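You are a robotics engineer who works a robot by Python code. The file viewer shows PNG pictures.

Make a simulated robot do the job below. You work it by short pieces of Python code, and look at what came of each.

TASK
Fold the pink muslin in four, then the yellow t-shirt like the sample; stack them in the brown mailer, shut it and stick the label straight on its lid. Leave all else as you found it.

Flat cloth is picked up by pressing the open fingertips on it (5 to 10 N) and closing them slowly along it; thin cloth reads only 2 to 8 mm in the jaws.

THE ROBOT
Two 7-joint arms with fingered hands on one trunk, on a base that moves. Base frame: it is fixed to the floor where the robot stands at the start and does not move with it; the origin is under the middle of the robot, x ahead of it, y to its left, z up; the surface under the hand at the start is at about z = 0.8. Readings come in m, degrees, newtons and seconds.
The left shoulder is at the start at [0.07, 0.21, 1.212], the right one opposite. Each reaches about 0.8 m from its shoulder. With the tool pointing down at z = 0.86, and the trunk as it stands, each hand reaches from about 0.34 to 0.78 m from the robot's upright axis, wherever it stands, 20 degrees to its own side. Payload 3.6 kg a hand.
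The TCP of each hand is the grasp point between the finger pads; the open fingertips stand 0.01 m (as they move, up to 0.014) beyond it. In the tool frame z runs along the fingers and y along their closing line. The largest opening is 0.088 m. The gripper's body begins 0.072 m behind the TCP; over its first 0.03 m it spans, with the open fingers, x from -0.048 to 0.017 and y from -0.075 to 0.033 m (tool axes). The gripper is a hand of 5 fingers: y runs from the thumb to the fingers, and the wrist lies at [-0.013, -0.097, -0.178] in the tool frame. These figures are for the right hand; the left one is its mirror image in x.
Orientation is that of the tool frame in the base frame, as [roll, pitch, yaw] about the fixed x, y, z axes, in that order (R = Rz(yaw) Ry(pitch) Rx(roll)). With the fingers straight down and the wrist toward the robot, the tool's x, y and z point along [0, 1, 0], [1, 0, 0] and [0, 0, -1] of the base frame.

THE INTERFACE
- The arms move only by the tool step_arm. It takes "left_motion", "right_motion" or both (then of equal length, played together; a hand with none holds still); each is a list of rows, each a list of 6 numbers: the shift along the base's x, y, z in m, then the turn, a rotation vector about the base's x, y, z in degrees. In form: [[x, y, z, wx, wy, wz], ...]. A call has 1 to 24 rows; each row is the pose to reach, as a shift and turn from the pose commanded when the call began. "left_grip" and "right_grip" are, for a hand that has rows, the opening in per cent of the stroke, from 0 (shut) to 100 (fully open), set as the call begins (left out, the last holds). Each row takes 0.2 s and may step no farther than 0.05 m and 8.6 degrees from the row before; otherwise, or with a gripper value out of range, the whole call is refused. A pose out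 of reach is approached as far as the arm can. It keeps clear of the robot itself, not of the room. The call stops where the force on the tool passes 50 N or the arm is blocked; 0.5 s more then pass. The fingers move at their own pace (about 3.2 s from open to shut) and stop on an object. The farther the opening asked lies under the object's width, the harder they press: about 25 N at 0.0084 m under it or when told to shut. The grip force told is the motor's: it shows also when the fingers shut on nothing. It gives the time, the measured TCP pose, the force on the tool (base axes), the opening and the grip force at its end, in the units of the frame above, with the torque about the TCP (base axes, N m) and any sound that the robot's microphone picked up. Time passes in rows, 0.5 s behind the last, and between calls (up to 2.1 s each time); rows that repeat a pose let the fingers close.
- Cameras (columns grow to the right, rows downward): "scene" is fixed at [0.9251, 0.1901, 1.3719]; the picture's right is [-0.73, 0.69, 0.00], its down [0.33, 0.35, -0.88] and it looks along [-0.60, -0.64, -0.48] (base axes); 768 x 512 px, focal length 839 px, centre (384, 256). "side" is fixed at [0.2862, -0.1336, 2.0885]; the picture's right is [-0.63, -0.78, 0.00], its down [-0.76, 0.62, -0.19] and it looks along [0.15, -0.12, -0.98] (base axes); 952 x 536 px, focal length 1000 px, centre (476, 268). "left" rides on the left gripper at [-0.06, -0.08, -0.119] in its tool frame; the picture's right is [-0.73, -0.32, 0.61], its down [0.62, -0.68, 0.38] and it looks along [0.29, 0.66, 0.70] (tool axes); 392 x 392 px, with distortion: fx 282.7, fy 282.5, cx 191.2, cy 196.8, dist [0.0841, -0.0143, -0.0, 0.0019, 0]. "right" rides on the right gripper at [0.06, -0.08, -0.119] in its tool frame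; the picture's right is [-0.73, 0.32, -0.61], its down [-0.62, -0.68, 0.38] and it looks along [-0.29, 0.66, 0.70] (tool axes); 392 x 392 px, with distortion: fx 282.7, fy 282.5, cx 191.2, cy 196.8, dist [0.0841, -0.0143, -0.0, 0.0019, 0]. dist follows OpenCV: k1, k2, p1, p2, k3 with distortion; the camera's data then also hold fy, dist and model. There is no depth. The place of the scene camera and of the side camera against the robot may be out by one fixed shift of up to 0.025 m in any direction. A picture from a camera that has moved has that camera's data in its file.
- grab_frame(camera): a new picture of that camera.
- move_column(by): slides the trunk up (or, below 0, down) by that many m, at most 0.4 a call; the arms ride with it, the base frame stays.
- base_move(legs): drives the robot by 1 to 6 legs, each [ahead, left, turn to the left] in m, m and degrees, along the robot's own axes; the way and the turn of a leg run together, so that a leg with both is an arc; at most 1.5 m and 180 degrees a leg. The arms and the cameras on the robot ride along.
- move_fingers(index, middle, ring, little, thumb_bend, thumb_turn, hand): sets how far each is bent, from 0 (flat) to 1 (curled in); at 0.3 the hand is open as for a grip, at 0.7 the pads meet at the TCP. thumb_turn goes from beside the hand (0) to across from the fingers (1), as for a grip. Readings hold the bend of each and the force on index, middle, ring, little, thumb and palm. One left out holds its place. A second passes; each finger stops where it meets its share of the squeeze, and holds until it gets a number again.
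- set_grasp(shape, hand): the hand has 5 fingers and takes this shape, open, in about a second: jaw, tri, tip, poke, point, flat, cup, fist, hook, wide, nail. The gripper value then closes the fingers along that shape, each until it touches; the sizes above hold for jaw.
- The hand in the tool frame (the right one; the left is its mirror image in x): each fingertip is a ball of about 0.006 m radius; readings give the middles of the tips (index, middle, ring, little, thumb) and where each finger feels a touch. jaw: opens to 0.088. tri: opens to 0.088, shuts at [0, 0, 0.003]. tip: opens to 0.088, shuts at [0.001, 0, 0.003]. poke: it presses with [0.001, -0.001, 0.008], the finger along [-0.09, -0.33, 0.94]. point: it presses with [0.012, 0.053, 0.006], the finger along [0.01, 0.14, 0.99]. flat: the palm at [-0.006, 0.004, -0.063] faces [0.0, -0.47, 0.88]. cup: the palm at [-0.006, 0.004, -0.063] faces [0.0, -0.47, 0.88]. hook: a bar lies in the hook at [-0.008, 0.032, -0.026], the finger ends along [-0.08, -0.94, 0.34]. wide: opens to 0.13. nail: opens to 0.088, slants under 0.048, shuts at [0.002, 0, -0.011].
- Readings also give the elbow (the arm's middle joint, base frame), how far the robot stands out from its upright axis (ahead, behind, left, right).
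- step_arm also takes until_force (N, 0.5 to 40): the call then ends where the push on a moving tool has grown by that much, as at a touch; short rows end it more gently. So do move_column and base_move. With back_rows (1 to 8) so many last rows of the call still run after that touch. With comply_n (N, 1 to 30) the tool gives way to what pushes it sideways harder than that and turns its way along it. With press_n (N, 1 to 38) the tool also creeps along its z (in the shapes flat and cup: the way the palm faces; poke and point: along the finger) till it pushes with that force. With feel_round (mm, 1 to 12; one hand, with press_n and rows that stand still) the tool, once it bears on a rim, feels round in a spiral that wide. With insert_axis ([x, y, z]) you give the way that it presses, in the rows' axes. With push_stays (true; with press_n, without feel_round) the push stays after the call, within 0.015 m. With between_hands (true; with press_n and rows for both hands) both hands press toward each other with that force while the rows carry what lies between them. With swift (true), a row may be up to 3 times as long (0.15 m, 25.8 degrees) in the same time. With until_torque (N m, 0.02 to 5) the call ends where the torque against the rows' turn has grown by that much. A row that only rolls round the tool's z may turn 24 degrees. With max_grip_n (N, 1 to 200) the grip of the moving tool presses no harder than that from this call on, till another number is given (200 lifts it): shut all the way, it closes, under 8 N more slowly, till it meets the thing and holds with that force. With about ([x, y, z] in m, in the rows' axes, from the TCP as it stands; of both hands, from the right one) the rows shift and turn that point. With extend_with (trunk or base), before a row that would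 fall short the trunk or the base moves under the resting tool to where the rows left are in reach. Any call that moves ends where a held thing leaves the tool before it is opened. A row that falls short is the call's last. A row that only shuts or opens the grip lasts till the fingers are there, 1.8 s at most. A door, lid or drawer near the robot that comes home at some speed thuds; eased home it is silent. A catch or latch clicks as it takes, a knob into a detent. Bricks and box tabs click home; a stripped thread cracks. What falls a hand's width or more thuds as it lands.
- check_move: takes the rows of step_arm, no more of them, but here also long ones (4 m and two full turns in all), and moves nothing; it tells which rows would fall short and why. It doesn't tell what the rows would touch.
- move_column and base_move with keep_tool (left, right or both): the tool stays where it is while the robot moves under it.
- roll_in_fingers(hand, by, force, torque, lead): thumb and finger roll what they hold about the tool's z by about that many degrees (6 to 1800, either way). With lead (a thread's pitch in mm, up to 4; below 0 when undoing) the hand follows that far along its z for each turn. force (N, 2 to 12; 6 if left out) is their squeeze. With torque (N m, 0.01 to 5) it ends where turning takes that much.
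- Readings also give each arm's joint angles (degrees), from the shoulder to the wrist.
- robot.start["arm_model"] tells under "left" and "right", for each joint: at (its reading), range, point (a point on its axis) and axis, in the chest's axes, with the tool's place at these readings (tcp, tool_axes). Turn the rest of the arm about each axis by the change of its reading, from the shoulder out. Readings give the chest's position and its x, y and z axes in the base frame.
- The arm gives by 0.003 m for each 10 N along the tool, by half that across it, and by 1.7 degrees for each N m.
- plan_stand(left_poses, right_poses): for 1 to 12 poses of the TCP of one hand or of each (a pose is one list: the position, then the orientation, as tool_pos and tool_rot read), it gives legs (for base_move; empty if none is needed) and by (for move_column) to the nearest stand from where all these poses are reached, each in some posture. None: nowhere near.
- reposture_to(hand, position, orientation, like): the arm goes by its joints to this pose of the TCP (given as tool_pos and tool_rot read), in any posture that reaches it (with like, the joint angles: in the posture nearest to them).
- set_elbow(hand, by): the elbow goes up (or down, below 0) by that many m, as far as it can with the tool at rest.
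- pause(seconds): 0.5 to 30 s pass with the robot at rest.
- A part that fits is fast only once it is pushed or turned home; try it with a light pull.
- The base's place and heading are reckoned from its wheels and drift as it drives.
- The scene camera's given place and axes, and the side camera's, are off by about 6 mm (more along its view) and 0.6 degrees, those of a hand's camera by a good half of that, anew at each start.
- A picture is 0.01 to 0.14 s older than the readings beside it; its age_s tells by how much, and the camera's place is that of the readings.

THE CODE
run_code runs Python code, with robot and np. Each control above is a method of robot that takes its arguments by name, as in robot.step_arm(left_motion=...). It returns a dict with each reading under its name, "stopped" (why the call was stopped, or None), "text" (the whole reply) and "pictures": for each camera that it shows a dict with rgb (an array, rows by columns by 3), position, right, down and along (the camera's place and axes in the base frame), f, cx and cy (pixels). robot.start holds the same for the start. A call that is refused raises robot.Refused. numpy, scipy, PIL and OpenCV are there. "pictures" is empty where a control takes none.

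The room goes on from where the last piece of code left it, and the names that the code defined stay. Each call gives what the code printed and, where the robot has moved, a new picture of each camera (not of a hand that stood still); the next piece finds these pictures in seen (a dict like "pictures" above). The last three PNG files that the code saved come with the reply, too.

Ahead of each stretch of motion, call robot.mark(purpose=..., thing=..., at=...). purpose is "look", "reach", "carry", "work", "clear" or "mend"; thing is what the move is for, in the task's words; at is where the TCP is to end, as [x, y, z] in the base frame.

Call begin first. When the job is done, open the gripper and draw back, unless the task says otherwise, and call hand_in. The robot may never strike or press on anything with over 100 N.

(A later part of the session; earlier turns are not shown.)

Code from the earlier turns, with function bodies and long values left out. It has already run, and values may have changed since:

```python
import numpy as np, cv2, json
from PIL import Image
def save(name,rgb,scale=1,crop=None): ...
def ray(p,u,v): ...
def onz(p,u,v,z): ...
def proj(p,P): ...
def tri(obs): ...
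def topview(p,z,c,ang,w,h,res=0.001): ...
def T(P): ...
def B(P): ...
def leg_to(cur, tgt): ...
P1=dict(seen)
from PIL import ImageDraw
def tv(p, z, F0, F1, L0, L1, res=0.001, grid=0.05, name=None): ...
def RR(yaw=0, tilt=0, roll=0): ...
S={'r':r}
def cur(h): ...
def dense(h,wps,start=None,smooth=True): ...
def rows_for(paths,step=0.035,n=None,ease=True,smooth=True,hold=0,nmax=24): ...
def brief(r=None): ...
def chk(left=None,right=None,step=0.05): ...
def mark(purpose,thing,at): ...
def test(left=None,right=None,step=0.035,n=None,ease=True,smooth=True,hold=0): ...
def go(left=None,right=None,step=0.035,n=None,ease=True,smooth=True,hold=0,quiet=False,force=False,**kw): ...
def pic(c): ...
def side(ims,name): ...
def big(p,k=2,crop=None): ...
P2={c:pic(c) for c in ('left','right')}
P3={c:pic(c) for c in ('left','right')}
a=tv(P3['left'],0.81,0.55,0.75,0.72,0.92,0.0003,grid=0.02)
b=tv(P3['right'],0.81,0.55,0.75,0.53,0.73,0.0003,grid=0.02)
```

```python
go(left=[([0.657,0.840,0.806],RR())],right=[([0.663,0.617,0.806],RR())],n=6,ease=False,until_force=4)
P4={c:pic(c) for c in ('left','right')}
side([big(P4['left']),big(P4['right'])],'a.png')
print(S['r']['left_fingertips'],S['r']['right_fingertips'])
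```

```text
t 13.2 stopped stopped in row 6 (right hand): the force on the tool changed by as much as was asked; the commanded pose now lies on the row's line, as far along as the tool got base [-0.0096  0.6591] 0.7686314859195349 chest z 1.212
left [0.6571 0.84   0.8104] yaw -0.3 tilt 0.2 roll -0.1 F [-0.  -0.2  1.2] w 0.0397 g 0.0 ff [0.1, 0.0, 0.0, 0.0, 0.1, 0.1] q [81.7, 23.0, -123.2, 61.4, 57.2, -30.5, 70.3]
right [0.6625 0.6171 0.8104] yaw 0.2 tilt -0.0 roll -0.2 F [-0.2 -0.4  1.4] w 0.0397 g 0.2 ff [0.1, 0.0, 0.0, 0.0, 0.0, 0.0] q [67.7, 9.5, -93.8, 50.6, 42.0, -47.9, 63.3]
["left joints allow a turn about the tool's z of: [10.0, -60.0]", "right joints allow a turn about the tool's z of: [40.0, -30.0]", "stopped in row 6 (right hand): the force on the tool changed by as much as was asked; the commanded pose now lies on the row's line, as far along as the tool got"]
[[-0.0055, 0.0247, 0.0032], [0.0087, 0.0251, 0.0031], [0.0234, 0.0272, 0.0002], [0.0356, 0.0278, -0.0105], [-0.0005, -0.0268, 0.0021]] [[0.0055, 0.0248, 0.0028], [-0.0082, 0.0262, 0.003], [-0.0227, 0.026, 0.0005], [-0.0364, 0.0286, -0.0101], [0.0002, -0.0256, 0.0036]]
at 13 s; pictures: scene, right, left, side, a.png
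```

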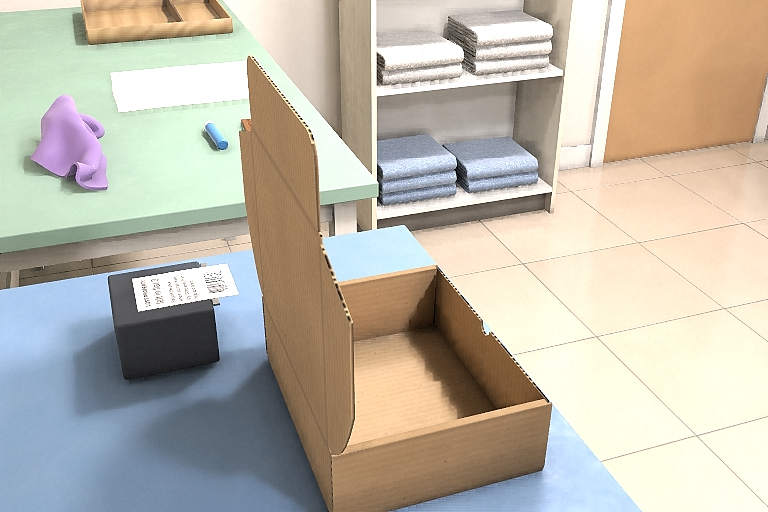

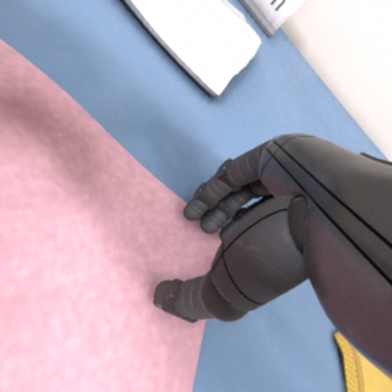

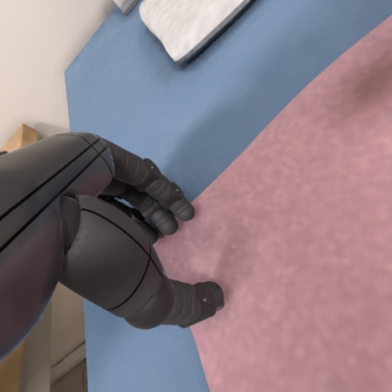

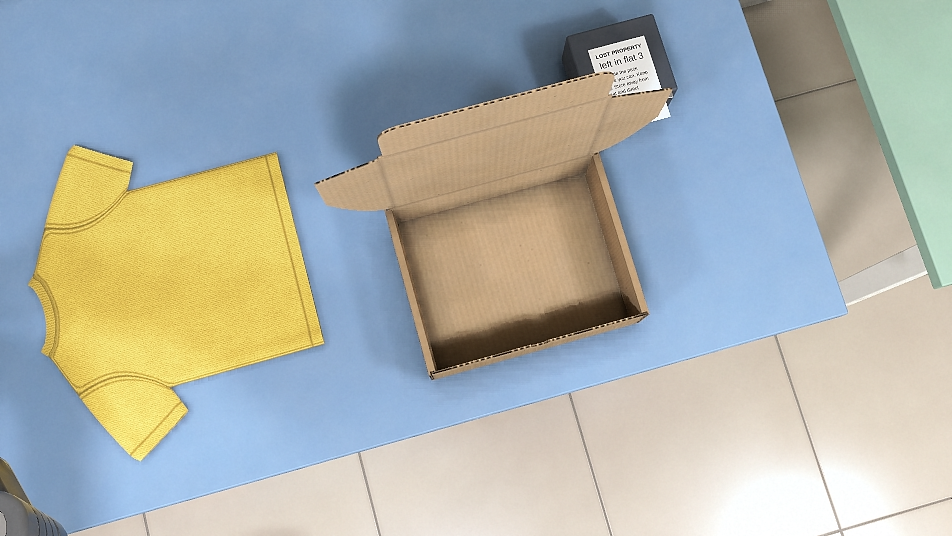

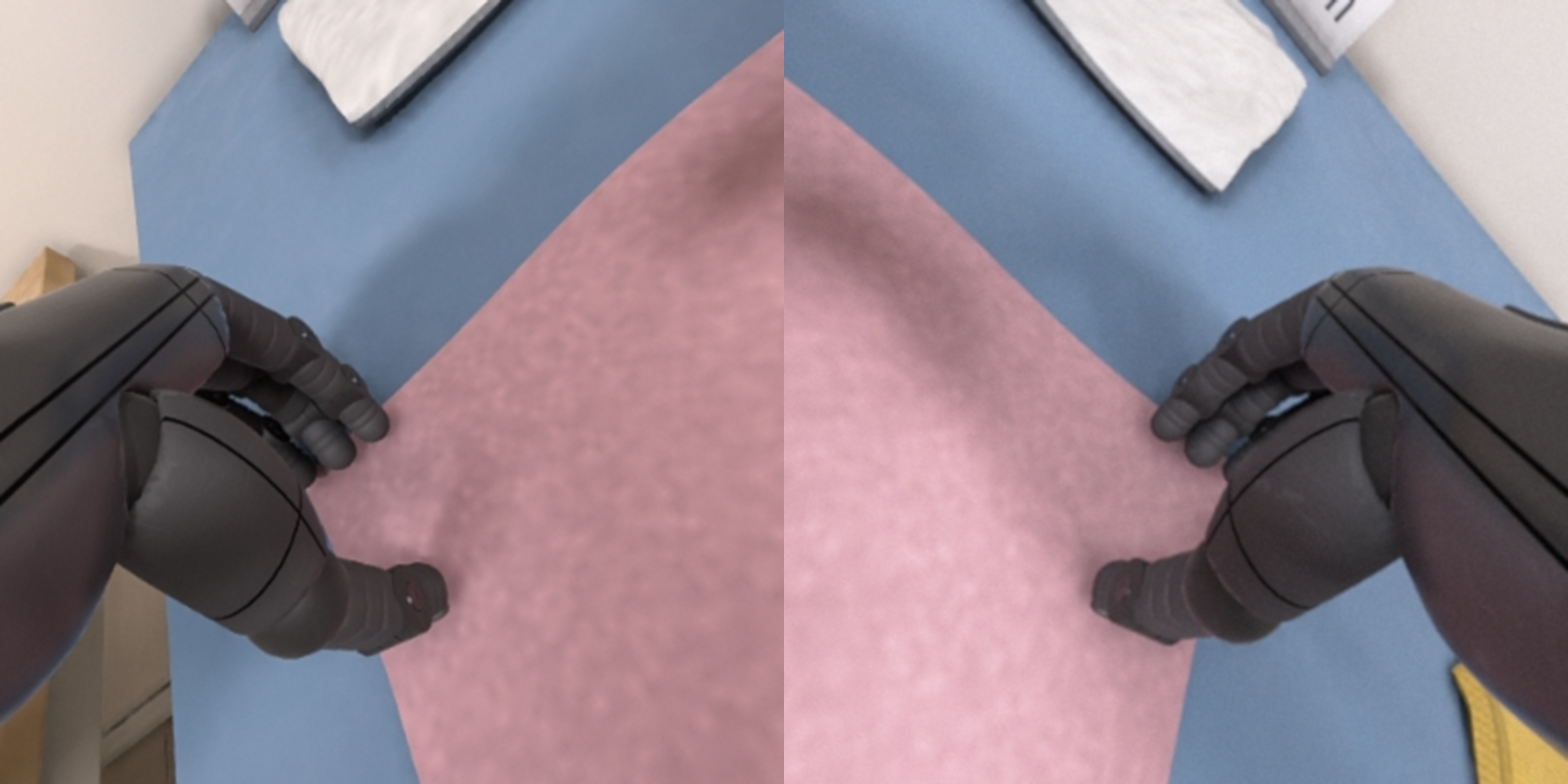

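```python
mark('work','pink muslin',[0.65,0.728,0.81])
Z6=[0,0,0,0,0,0]
S['r']=robot.step_arm(left_motion=[Z6]*3,right_motion=[Z6]*3,press_n=7); brief()
rows=[list(B([-0.014*min(1,(i+1)/7),0,0]))+[0,0,0] for i in range(9)]
S['r']=robot.step_arm(left_motion=rows,right_motion=rows,press_n=7,left_grip=0,right_grip=0); brief()
P4={c:pic(c) for c in ('left','right')}
side([big(P4['left']),big(P4['right'])],'a.png')
print(S['r']['left_fingertips'],S['r']['right_fingertips'])
```

```text
t 14.4 stopped None base [-0.0096  0.6591] 0.7686314859195349 chest z 1.2122
left [0.6569 0.8402 0.8103] yaw -0.3 tilt 0.3 roll -0.2 F [-0.3  0.3  7.5] w 0.0394 g 0.0 ff [0.0, 0.1, 0.0, 0.1, 0.0, 0.0] q [81.4, 22.8, -123.1, 60.7, 57.6, -30.1, 69.7]
right [0.6623 0.6171 0.8106] yaw 0.2 tilt 0.4 roll -0.1 F [-0.1 -0.   7.5] w 0.0378 g 0.1 ff [0.0, 0.0, 0.1, 0.0, 0.0, 0.0] q [67.5, 9.2, -93.8, 50.1, 41.7, -47.5, 63.3]
["left joints allow a turn about the tool's z of: [10.0, -60.0]", "right joints allow a turn about the tool's z of: [40.0, -30.0]"]
t 16.6 stopped None base [-0.0096  0.6591] 0.7686314859195349 chest z 1.2121
left [0.6423 0.84   0.811 ] yaw -0.2 tilt 0.2 roll -0.2 F [0.  0.  6.8] w 0.0 g 25.3 ff [0.1, 0.0, 0.0, 0.0, 0.1, 0.0] q [81.9, 25.3, -122.5, 66.4, 52.3, -32.3, 74.7]
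right [0.6475 0.6173 0.811 ] yaw -0.3 tilt 0.1 roll 0.0 F [ 0.2 -0.2  7.2] w 0.0 g 25.4 ff [0.0, 0.0, 0.0, 0.0, 0.1, 0.0] q [67.2, 12.0, -93.8, 56.5, 39.3, -50.4, 67.2]
["left joints allow a turn about the tool's z of: [10.0, -70.0]", "right joints allow a turn about the tool's z of: [40.0, -30.0]"]
[[-0.0049, 0.0036, 0.0038], [0.0078, 0.0025, 0.0034], [0.023, -0.0007, -0.0008], [0.0357, 0.0, -0.0095], [-0.0007, -0.0071, 0.0031]] [[0.0058, 0.002, 0.0028], [-0.0102, -0.0005, 0.0045], [-0.0227, -0.0024, 0.0001], [-0.0349, -0.001, -0.0103], [-0.0003, -0.0059, 0.0025]]
at 17 s; pictures: scene, right, left, side, a.png
```

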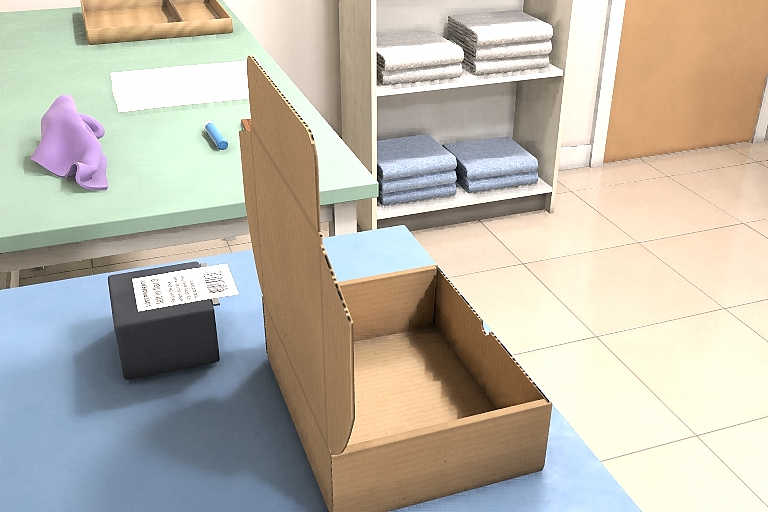

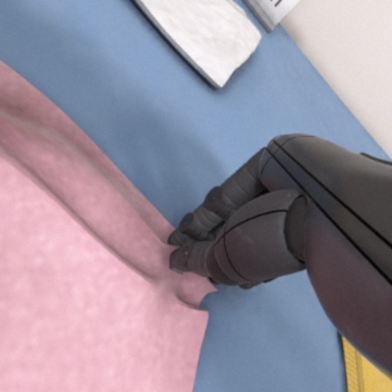

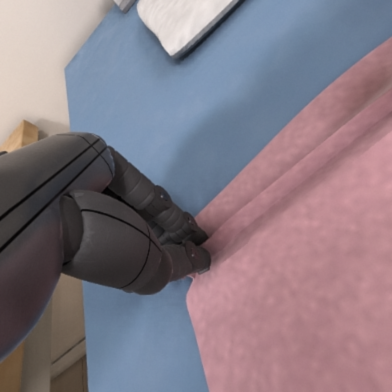

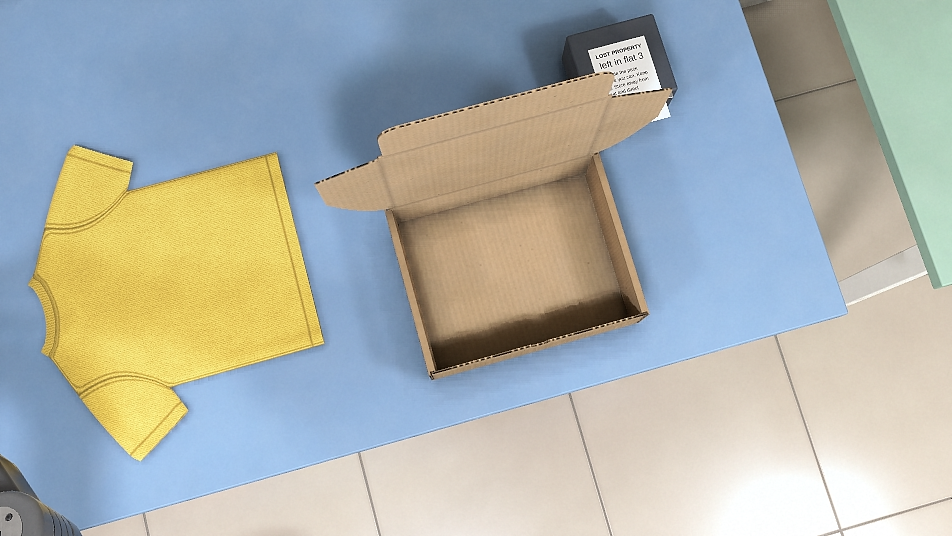

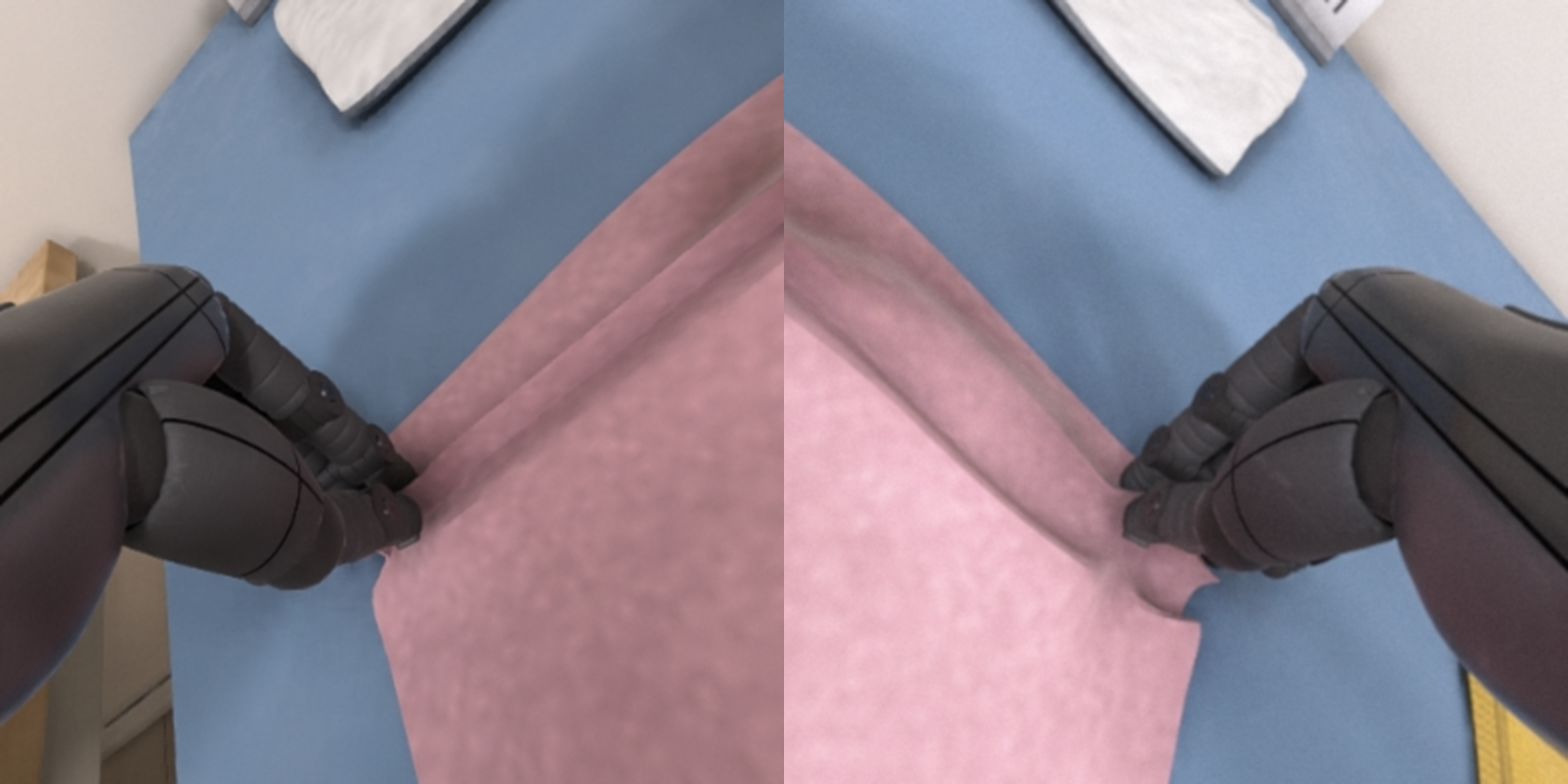

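```python
pl=cur('left')[0];pr=cur('right')[0]
go(left=[(pl+[-0.012,0,0.035],RR(0,3))],right=[(pr+[-0.012,0,0.035],RR(0,3))],n=5)
P4={c:pic(c) for c in ('left','right')}
side([big(P4['left']),big(P4['right'])],'a.png')
```

```text
t 18.4 stopped None base [-0.0096  0.6591] 0.7686314859195349 chest z 1.2121
left [0.6305 0.8406 0.8428] yaw -0.0 tilt 2.8 roll 0.1 F [ 0.2 -0.4 -0.2] w 0.0 g 24.6 ff [0.0, 0.0, 0.0, 0.0, 0.0, 0.1] q [85.4, 30.9, -120.5, 78.1, 43.7, -38.2, 81.6]
right [0.6361 0.6173 0.8422] yaw 0.4 tilt 2.8 roll 0.2 F [-0.2  0.   0.3] w 0.0 g 25.1 ff [0.0, 0.1, 0.1, 0.0, 0.0, 0.0] q [69.0, 17.6, -93.1, 69.7, 34.6, -55.8, 72.5]
["left joints allow a turn about the tool's z of: [20.0, -90.0]", "right joints allow a turn about the tool's z of: [60.0, -40.0]"]
at 19 s; pictures: scene, right, left, side, a.png
```

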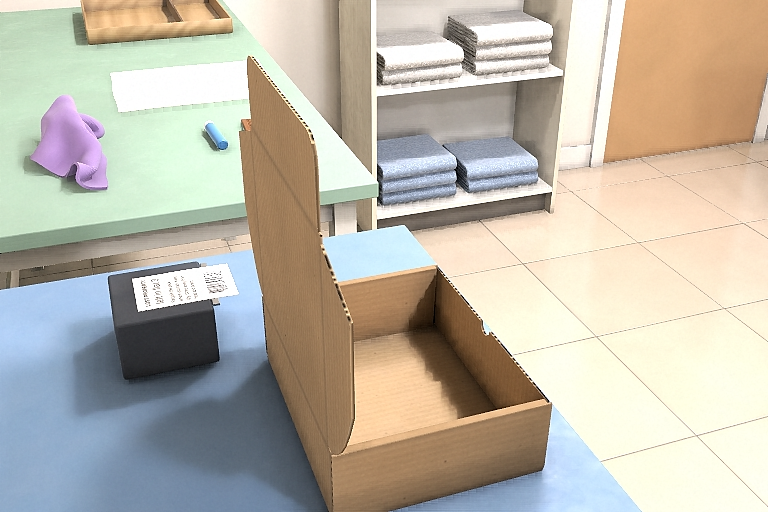

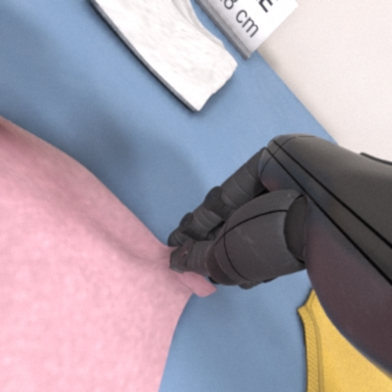

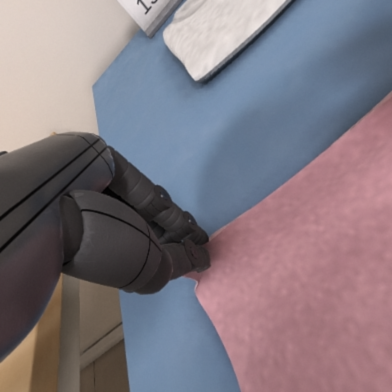

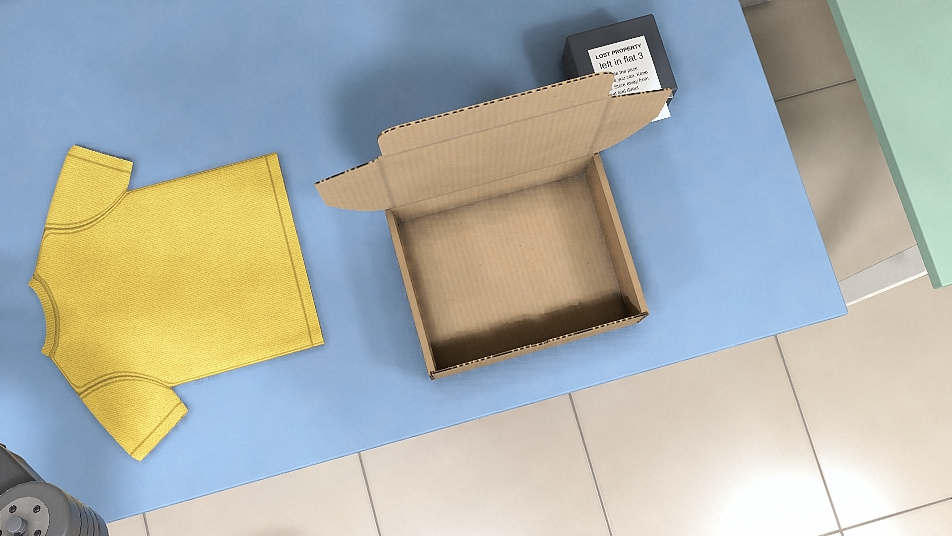

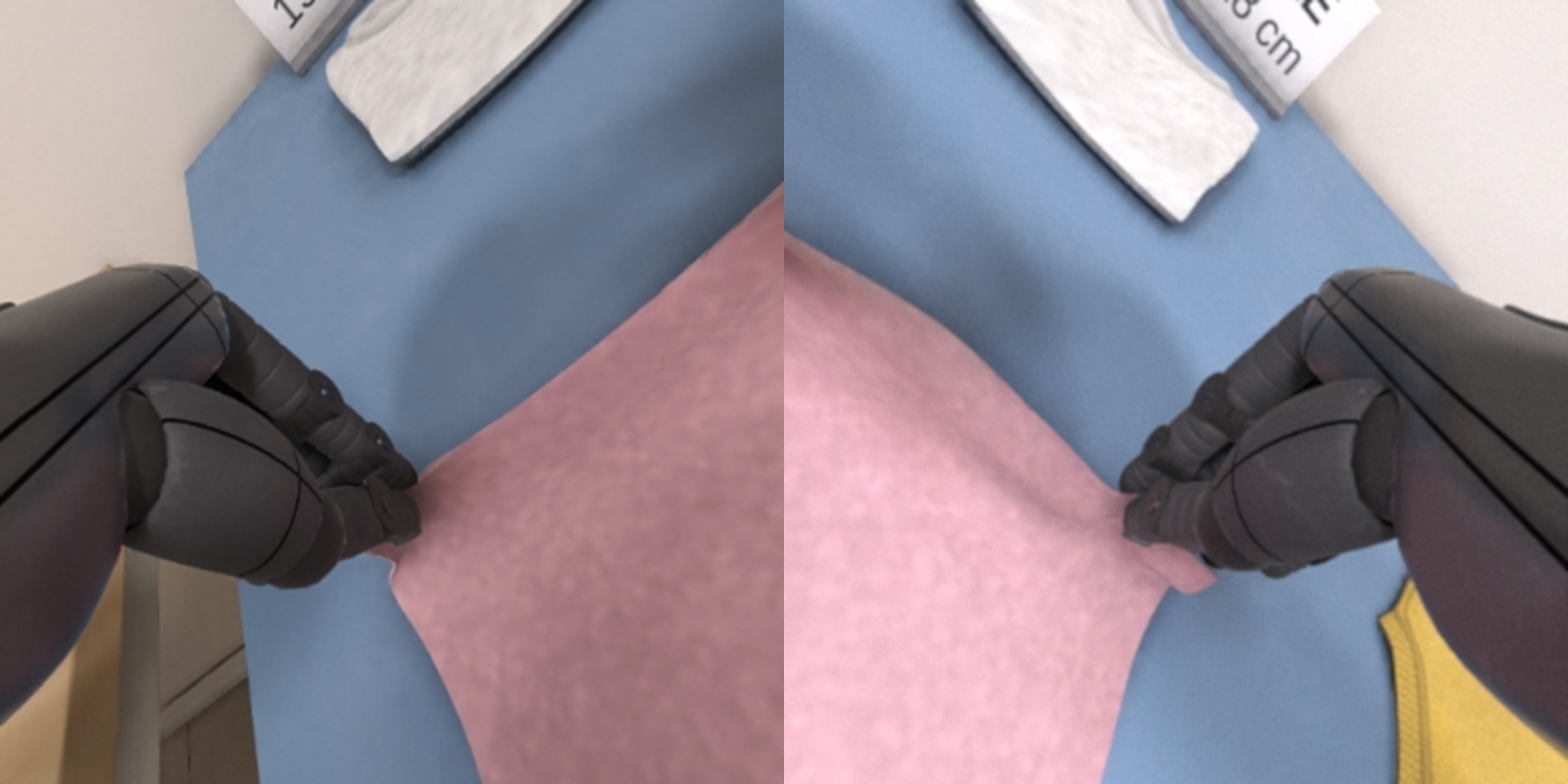

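```python
mark('work','pink muslin',[0.43,0.728,0.825])
def arc(L,dF=0,dL=0):
    return [([0.597+dF,L,0.885],RR(0,10)),([0.55+dF,L+dL*.4,0.905],RR(0,20)),([0.505+dF,L+dL*.8,0.888],RR(0,30)),([0.475+dF,L+dL,0.862],RR(0,36))]
go(left=arc(0.8405,0,0),right=arc(0.617,0.004,-0.003),step=0.02)
P5={c:pic(c) for c in ('left','right')}
side([big(P5['left']),big(P5['right'])],'a.png')
a=tv(P5['left'],0.802,0.33,0.63,0.65,0.95,0.0005,grid=0.02);b=tv(P5['right'],0.802,0.33,0.63,0.5,0.8,0.0005,grid=0.02)
side([a,b],'b.png')
```

```text
t 21.9 stopped None base [-0.0096  0.6591] 0.7686314859195349 chest z 1.2122
left [0.4745 0.8403 0.8617] yaw 0.1 tilt 36.0 roll -0.2 F [ 2.4 -1.2  3.2] w 0.0 g 25.2 ff [0.1, 0.0, 0.0, 0.0, 0.0, 0.0] q [61.0, 51.7, -113.7, 120.0, -31.2, -76.0, 114.6]
right [0.4784 0.6146 0.8621] yaw -0.3 tilt 36.0 roll -0.1 F [0.1 1.9 1.5] w 0.0 g 25.0 ff [0.0, 0.0, 0.0, 0.0, 0.1, 0.0] q [31.3, 30.6, -78.7, 112.8, -36.5, -78.5, 87.3]
["left joints allow a turn about the tool's z of: [100.0, -10.0]", "right joints allow a turn about the tool's z of: [50.0, -120.0]"]
at 22 s; pictures: scene, right, left, side, a.png, b.png
```

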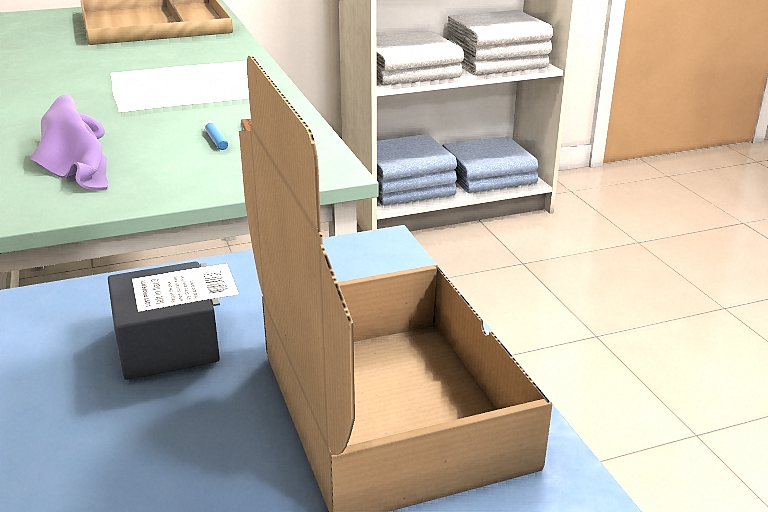

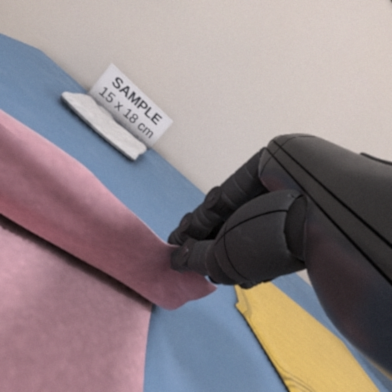

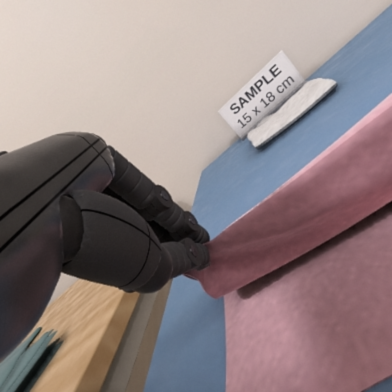

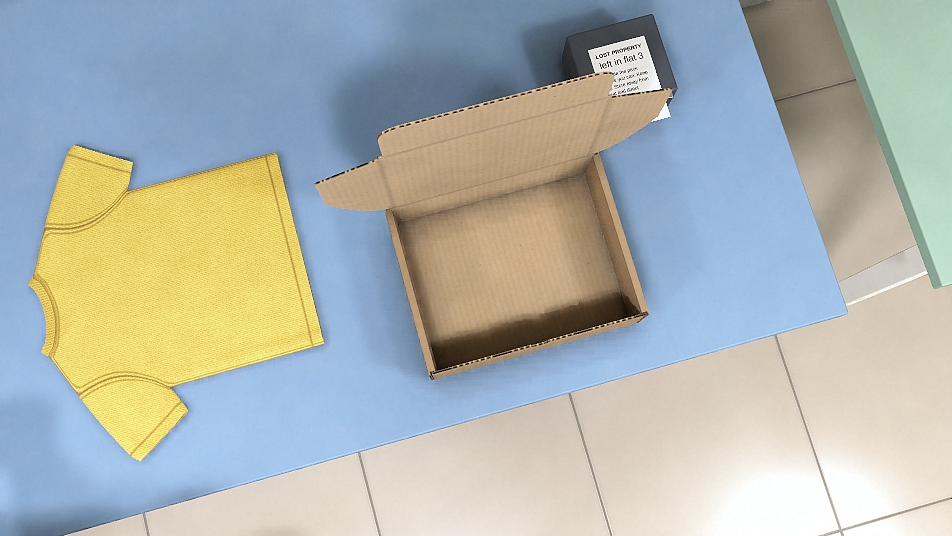

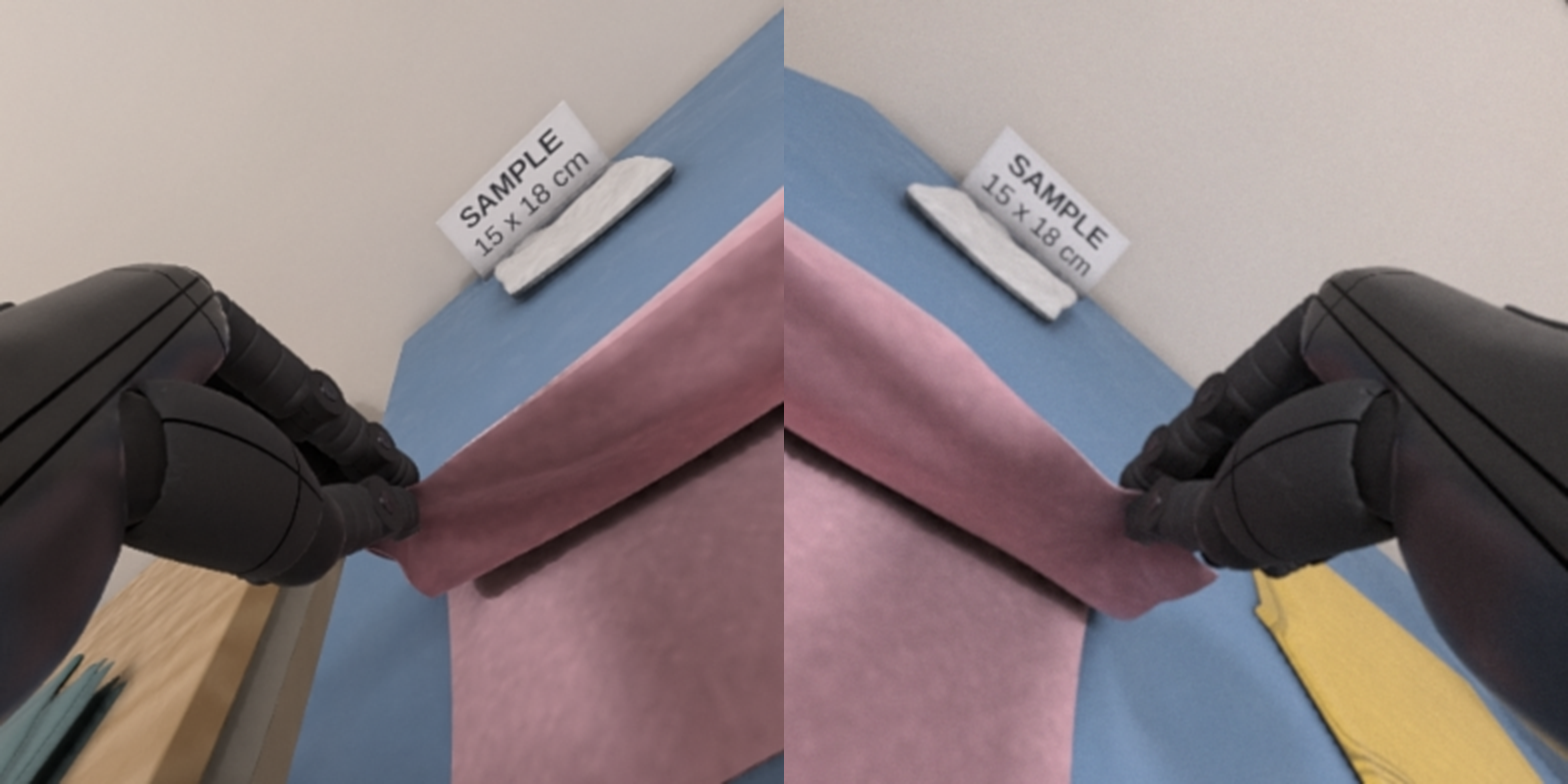

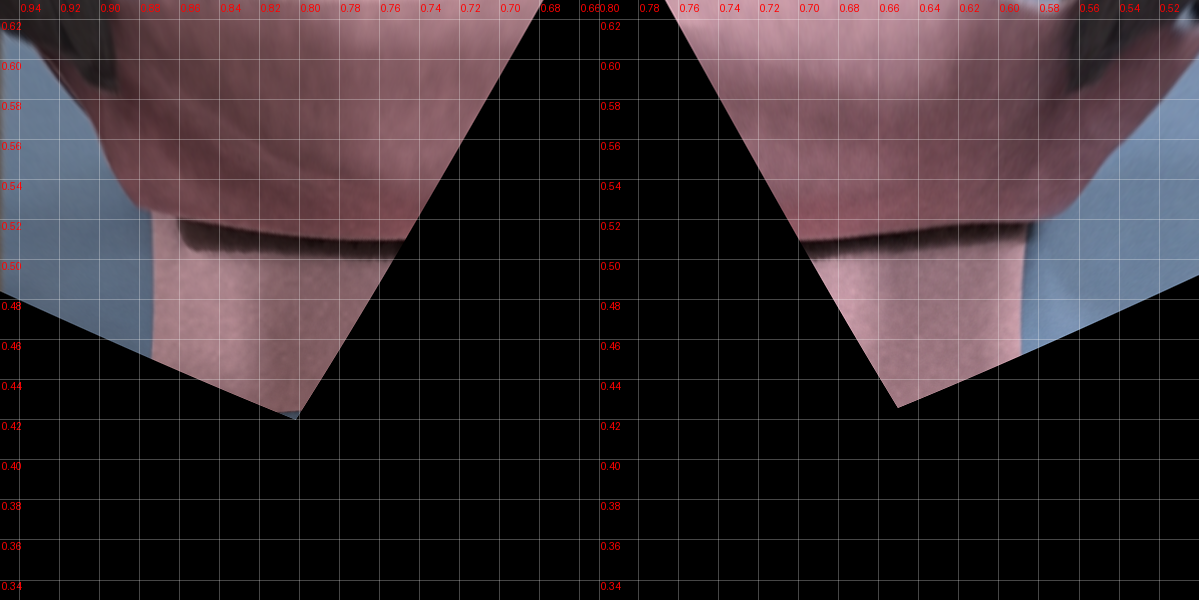

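```python
for t in (40,50,60,68):
    print(t,test(left=[([0.452,0.843,0.842],RR(0,(36+t)/2)),([0.440,0.844,0.826],RR(0,t))],right=[([0.452,0.614,0.842],RR(0,(36+t)/2)),([0.440,0.613,0.826],RR(0,t))],step=0.02)[1:])
```

```text
40 (True, ['every row is in reach'])
50 (True, ['every row is in reach'])
60 (True, ['every row is in reach'])
68 (True, ['every row is in reach'])
at 22 s; pictures: scene, side
```

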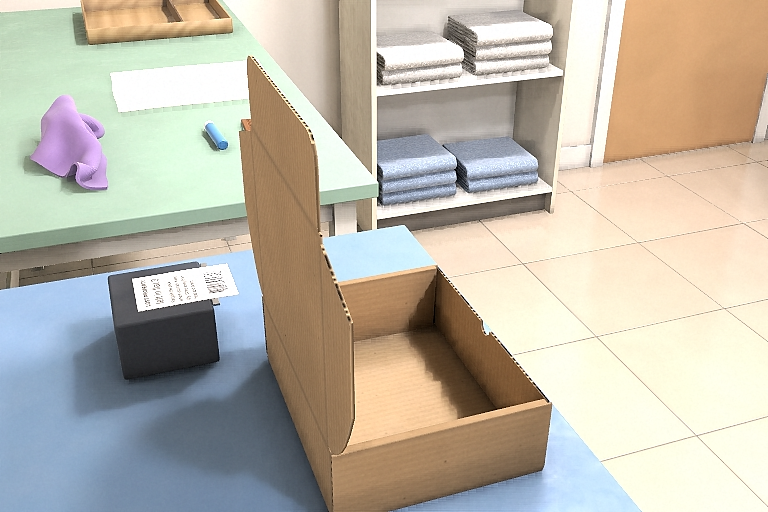

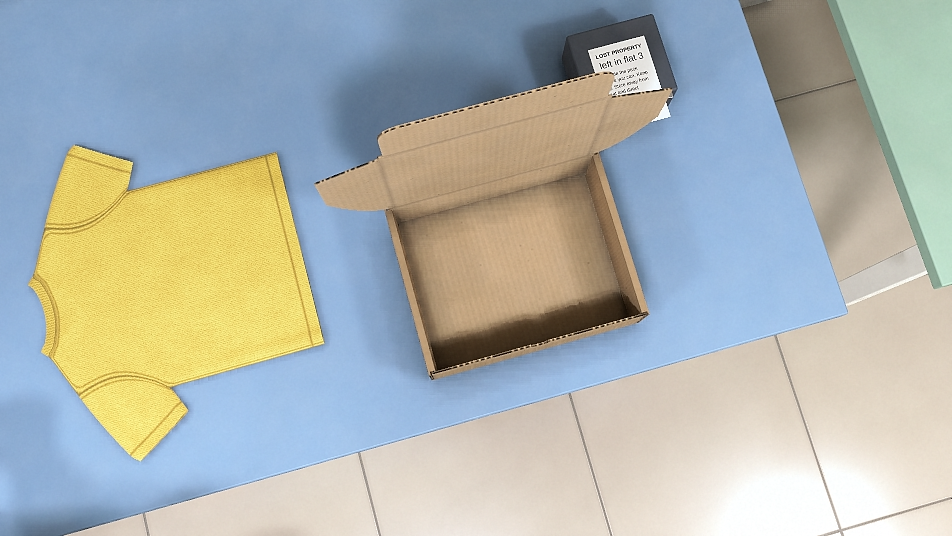

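```python
go(left=[([0.461,0.843,0.846],RR(0,46)),([0.449,0.845,0.829],RR(0,55))],right=[([0.463,0.614,0.846],RR(0,46)),([0.451,0.613,0.829],RR(0,55))],step=0.025)
P5={c:pic(c) for c in ('left','right')}
side([big(P5['left']),big(P5['right'])],'a.png')
```

```text
t 23.7 stopped None base [-0.0096  0.6591] 0.7686314859195349 chest z 1.2122
left [0.4488 0.8437 0.8296] yaw -0.2 tilt 54.9 roll 0.2 F [ 3.1 -4.7  3.5] w 0.0 g 25.3 ff [0.0, 0.1, 0.0, 0.0, 0.0, 0.1] q [34.8, 48.6, -99.5, 106.5, -65.4, -80.7, 121.9]
right [0.4504 0.6138 0.8296] yaw 0.2 tilt 55.0 roll 0.1 F [0.5 5.  2.2] w 0.0 g 24.6 ff [0.0, 0.1, 0.0, 0.0, 0.0, 0.0] q [15.7, 27.1, -75.5, 99.8, -73.6, -72.7, 103.2]
["left joints allow a turn about the tool's z of: [130.0, -120.0]", "right joints allow a turn about the tool's z of: [70.0, -240.0]"]
at 24 s; pictures: scene, right, left, side, a.png
```

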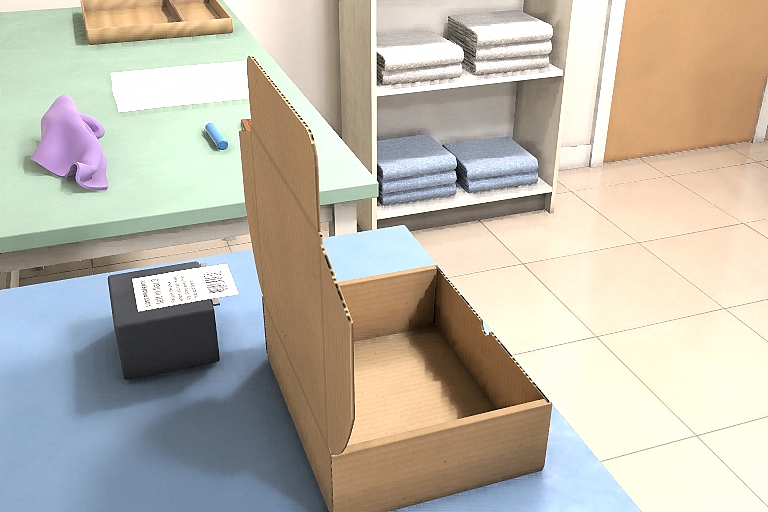

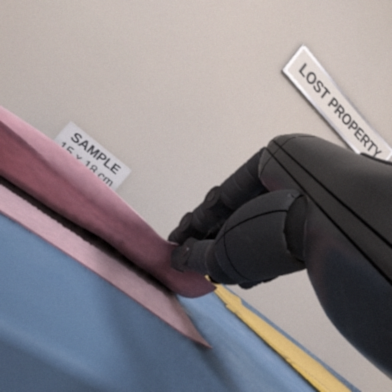

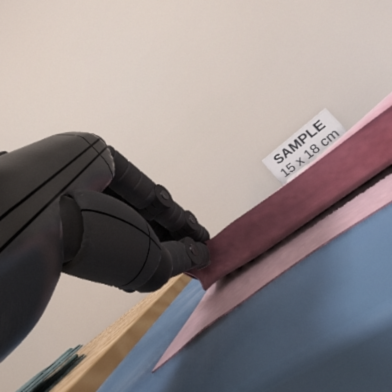

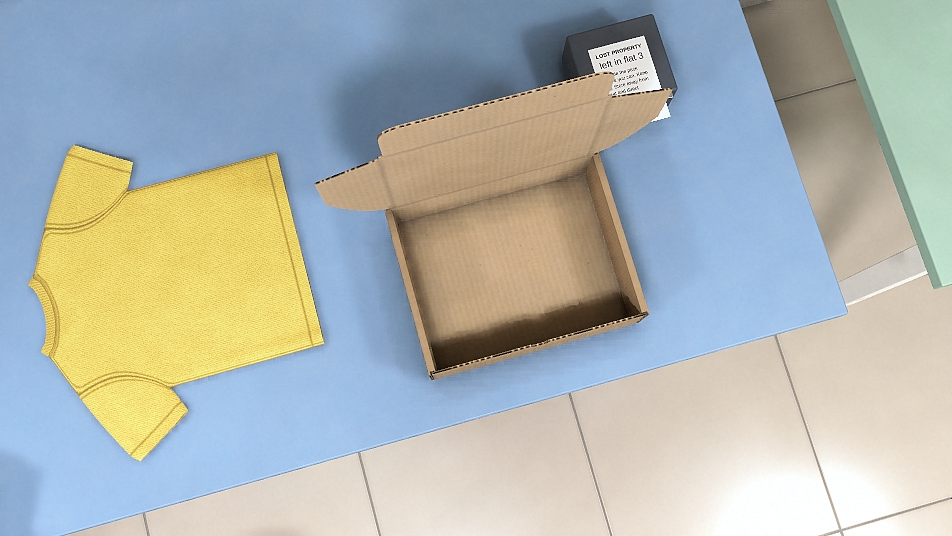

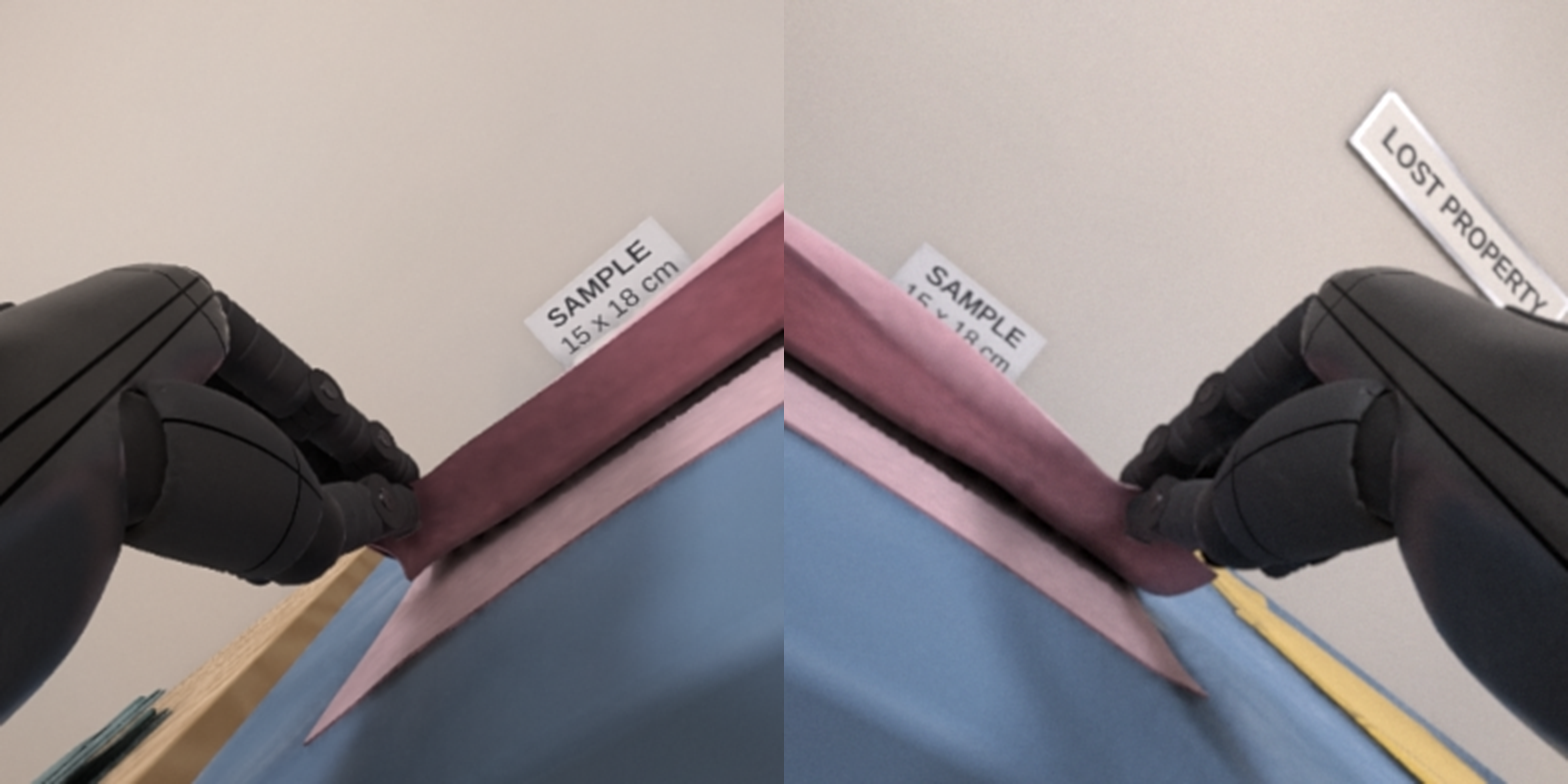

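```python
for z in (0.801,0.803):
    print(z,T(onz(P5['left'],152.5,372,z)),T(onz(P5['left'],391,203,z)),T(onz(P5['right'],211.5,348,z)),T(onz(P5['right'],1,214,z)))
print(T(P5['left']['position']),T(P5['right']['position']))
def onF(p,u,v,F):
    o,d=ray(p,u,v);o=T(o);d=T(d);return o+d*(F-o[0])/d[0]
def onL(p,u,v,L):
    o,d=ray(p,u,v);o=T(o);d=T(d);return o+d*(L-o[1])/d[1]
def fv(p,F,L0,L1,z0,z1,res=0.0003,grid=0.01):
    U,V=np.meshgrid(np.arange(int((L1-L0)/res)),np.arange(int((z1-z0)/res)))
    P=B(np.stack([np.full(U.shape,F),L1-U*res,z1-V*res],-1))
    uv=proj(p,P).astype(np.float32)
    im=Image.fromarray(cv2.remap(np.ascontiguousarray(p['rgb']),uv[...,0],uv[...,1],cv2.INTER_CUBIC))
    if grid:
        d=ImageDraw.Draw(im,'RGBA')
        for f in np.arange(np.ceil(z0/grid)*grid,z1,grid):
            y=(z1-f)/res; d.line([(0,y),(im.width,y)],fill=(255,255,255,60)); d.text((2,y),'%.2f'%f,fill=(255,255,0,255))
        for l in np.arange(np.ceil(L0/grid)*grid,L1,grid):
            x=(L1-l)/res; d.line([(x,0),(x,im.height)],fill=(255,255,255,60)); d.text((x+1,2),'%.2f'%l,fill=(255,255,0,255))
    return im
side([fv(P5['left'],0.45,0.70,0.91,0.77,0.88),fv(P5['right'],0.45,0.55,0.76,0.77,0.88)],'a.png')
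```

```text
0.801 [0.4173 0.8841 0.801 ] [0.4314 0.7643 0.801 ] [0.4393 0.5748 0.801 ] [0.432  0.6898 0.801 ]
0.803 [0.4104 0.8779 0.803 ] [0.4236 0.7656 0.803 ] [0.4314 0.5807 0.803 ] [0.4245 0.6888 0.803 ]
[0.3056 0.7852 0.8331] [0.3075 0.6733 0.8344]
at 24 s; pictures: a.png
```

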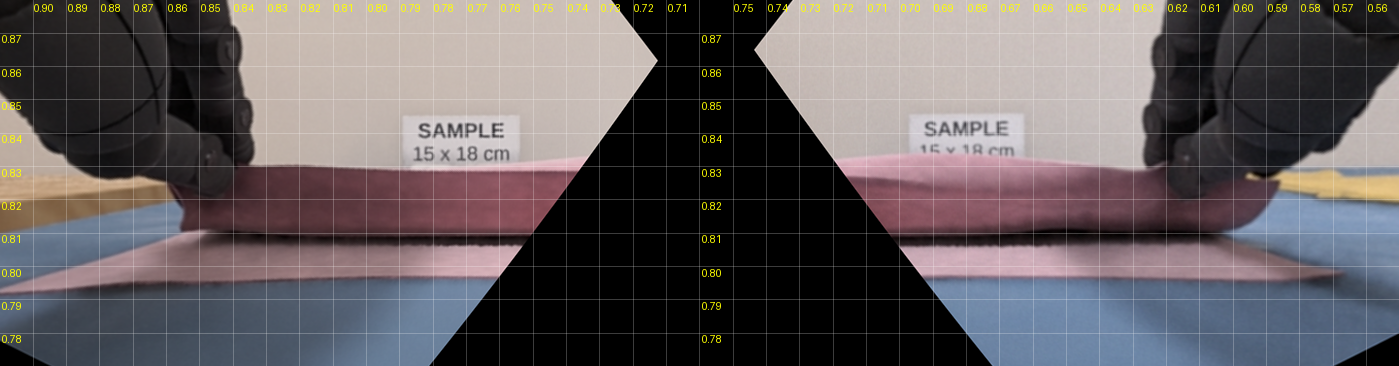

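```python
L=[([0.444,0.844,0.833],RR(0,55)),([0.415,0.845,0.836],RR(0,53)),([0.402,0.845,0.87],RR(0,40)),([0.43,0.83,0.94],RR(0,15))]
Rr=[([0.446,0.614,0.833],RR(0,55)),([0.417,0.613,0.836],RR(0,53)),([0.404,0.613,0.87],RR(0,40)),([0.44,0.61,0.93],RR(0,15))]
print(test(left=L,right=Rr,step=0.03)[1:])
for l,r_ in (([0.45,0.83,0.93],[0.45,0.61,0.92]),([0.46,0.83,0.92],[0.47,0.60,0.91])):
    print(test(left=L[:3]+[(l,RR(0,15))],right=Rr[:3]+[(r_,RR(0,15))],step=0.03)[1:])
```

```text
(True, ['every row is in reach'])
(True, ['every row is in reach'])
(True, ['every row is in reach'])
at 24 s; pictures: scene, side
```

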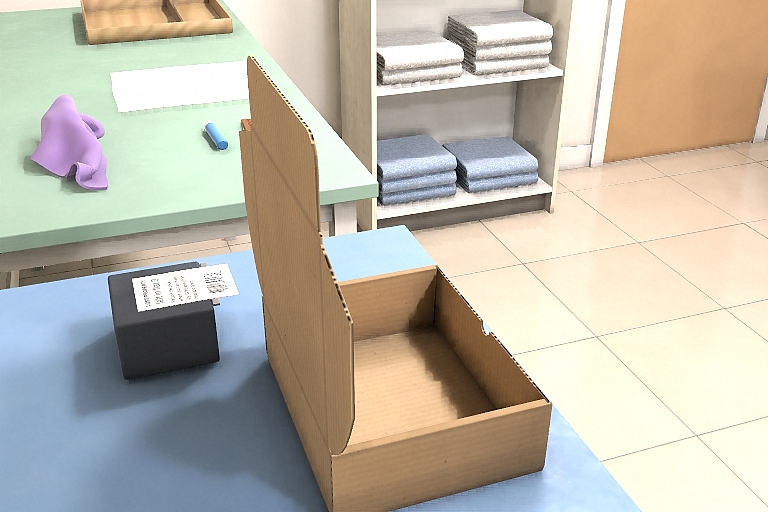

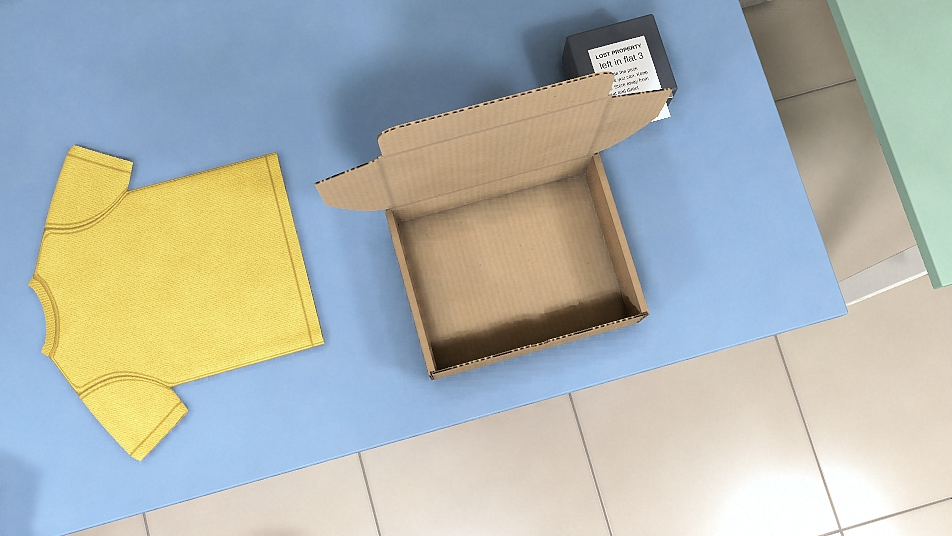

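```python
mark('clear','pink muslin',[0.42,0.728,0.90])
go(left=[([0.443,0.843,0.833],RR(0,55))],right=[([0.446,0.614,0.833],RR(0,55))],n=4,left_grip=25,right_grip=25)
P5={c:pic(c) for c in ('left','right')}
side([big(P5['left']),big(P5['right'])],'a.png')
```

```text
t 25.0 stopped None base [-0.0096  0.6591] 0.7686314859195349 chest z 1.2124
left [0.4434 0.8442 0.8329] yaw 0.4 tilt 55.2 roll 0.1 F [3.2 0.5 3.7] w 0.023 g 0.0 ff [0.0, 0.1, 0.1, 0.0, 0.0, 0.1] q [28.1, 49.3, -91.6, 107.6, -68.3, -77.9, 119.6]
right [0.447  0.6124 0.8327] yaw 0.2 tilt 55.0 roll -0.1 F [-0.1 -0.   0.9] w 0.0218 g 0.1 ff [0.1, 0.1, 0.1, 0.0, 0.0, 0.1] q [9.9, 26.0, -68.6, 100.9, -77.4, -67.8, 101.1]
["left joints allow a turn about the tool's z of: [230.0, -110.0]", "right joints allow a turn about the tool's z of: [70.0, -240.0]"]
at 25 s; pictures: scene, right, left, side, a.png
```

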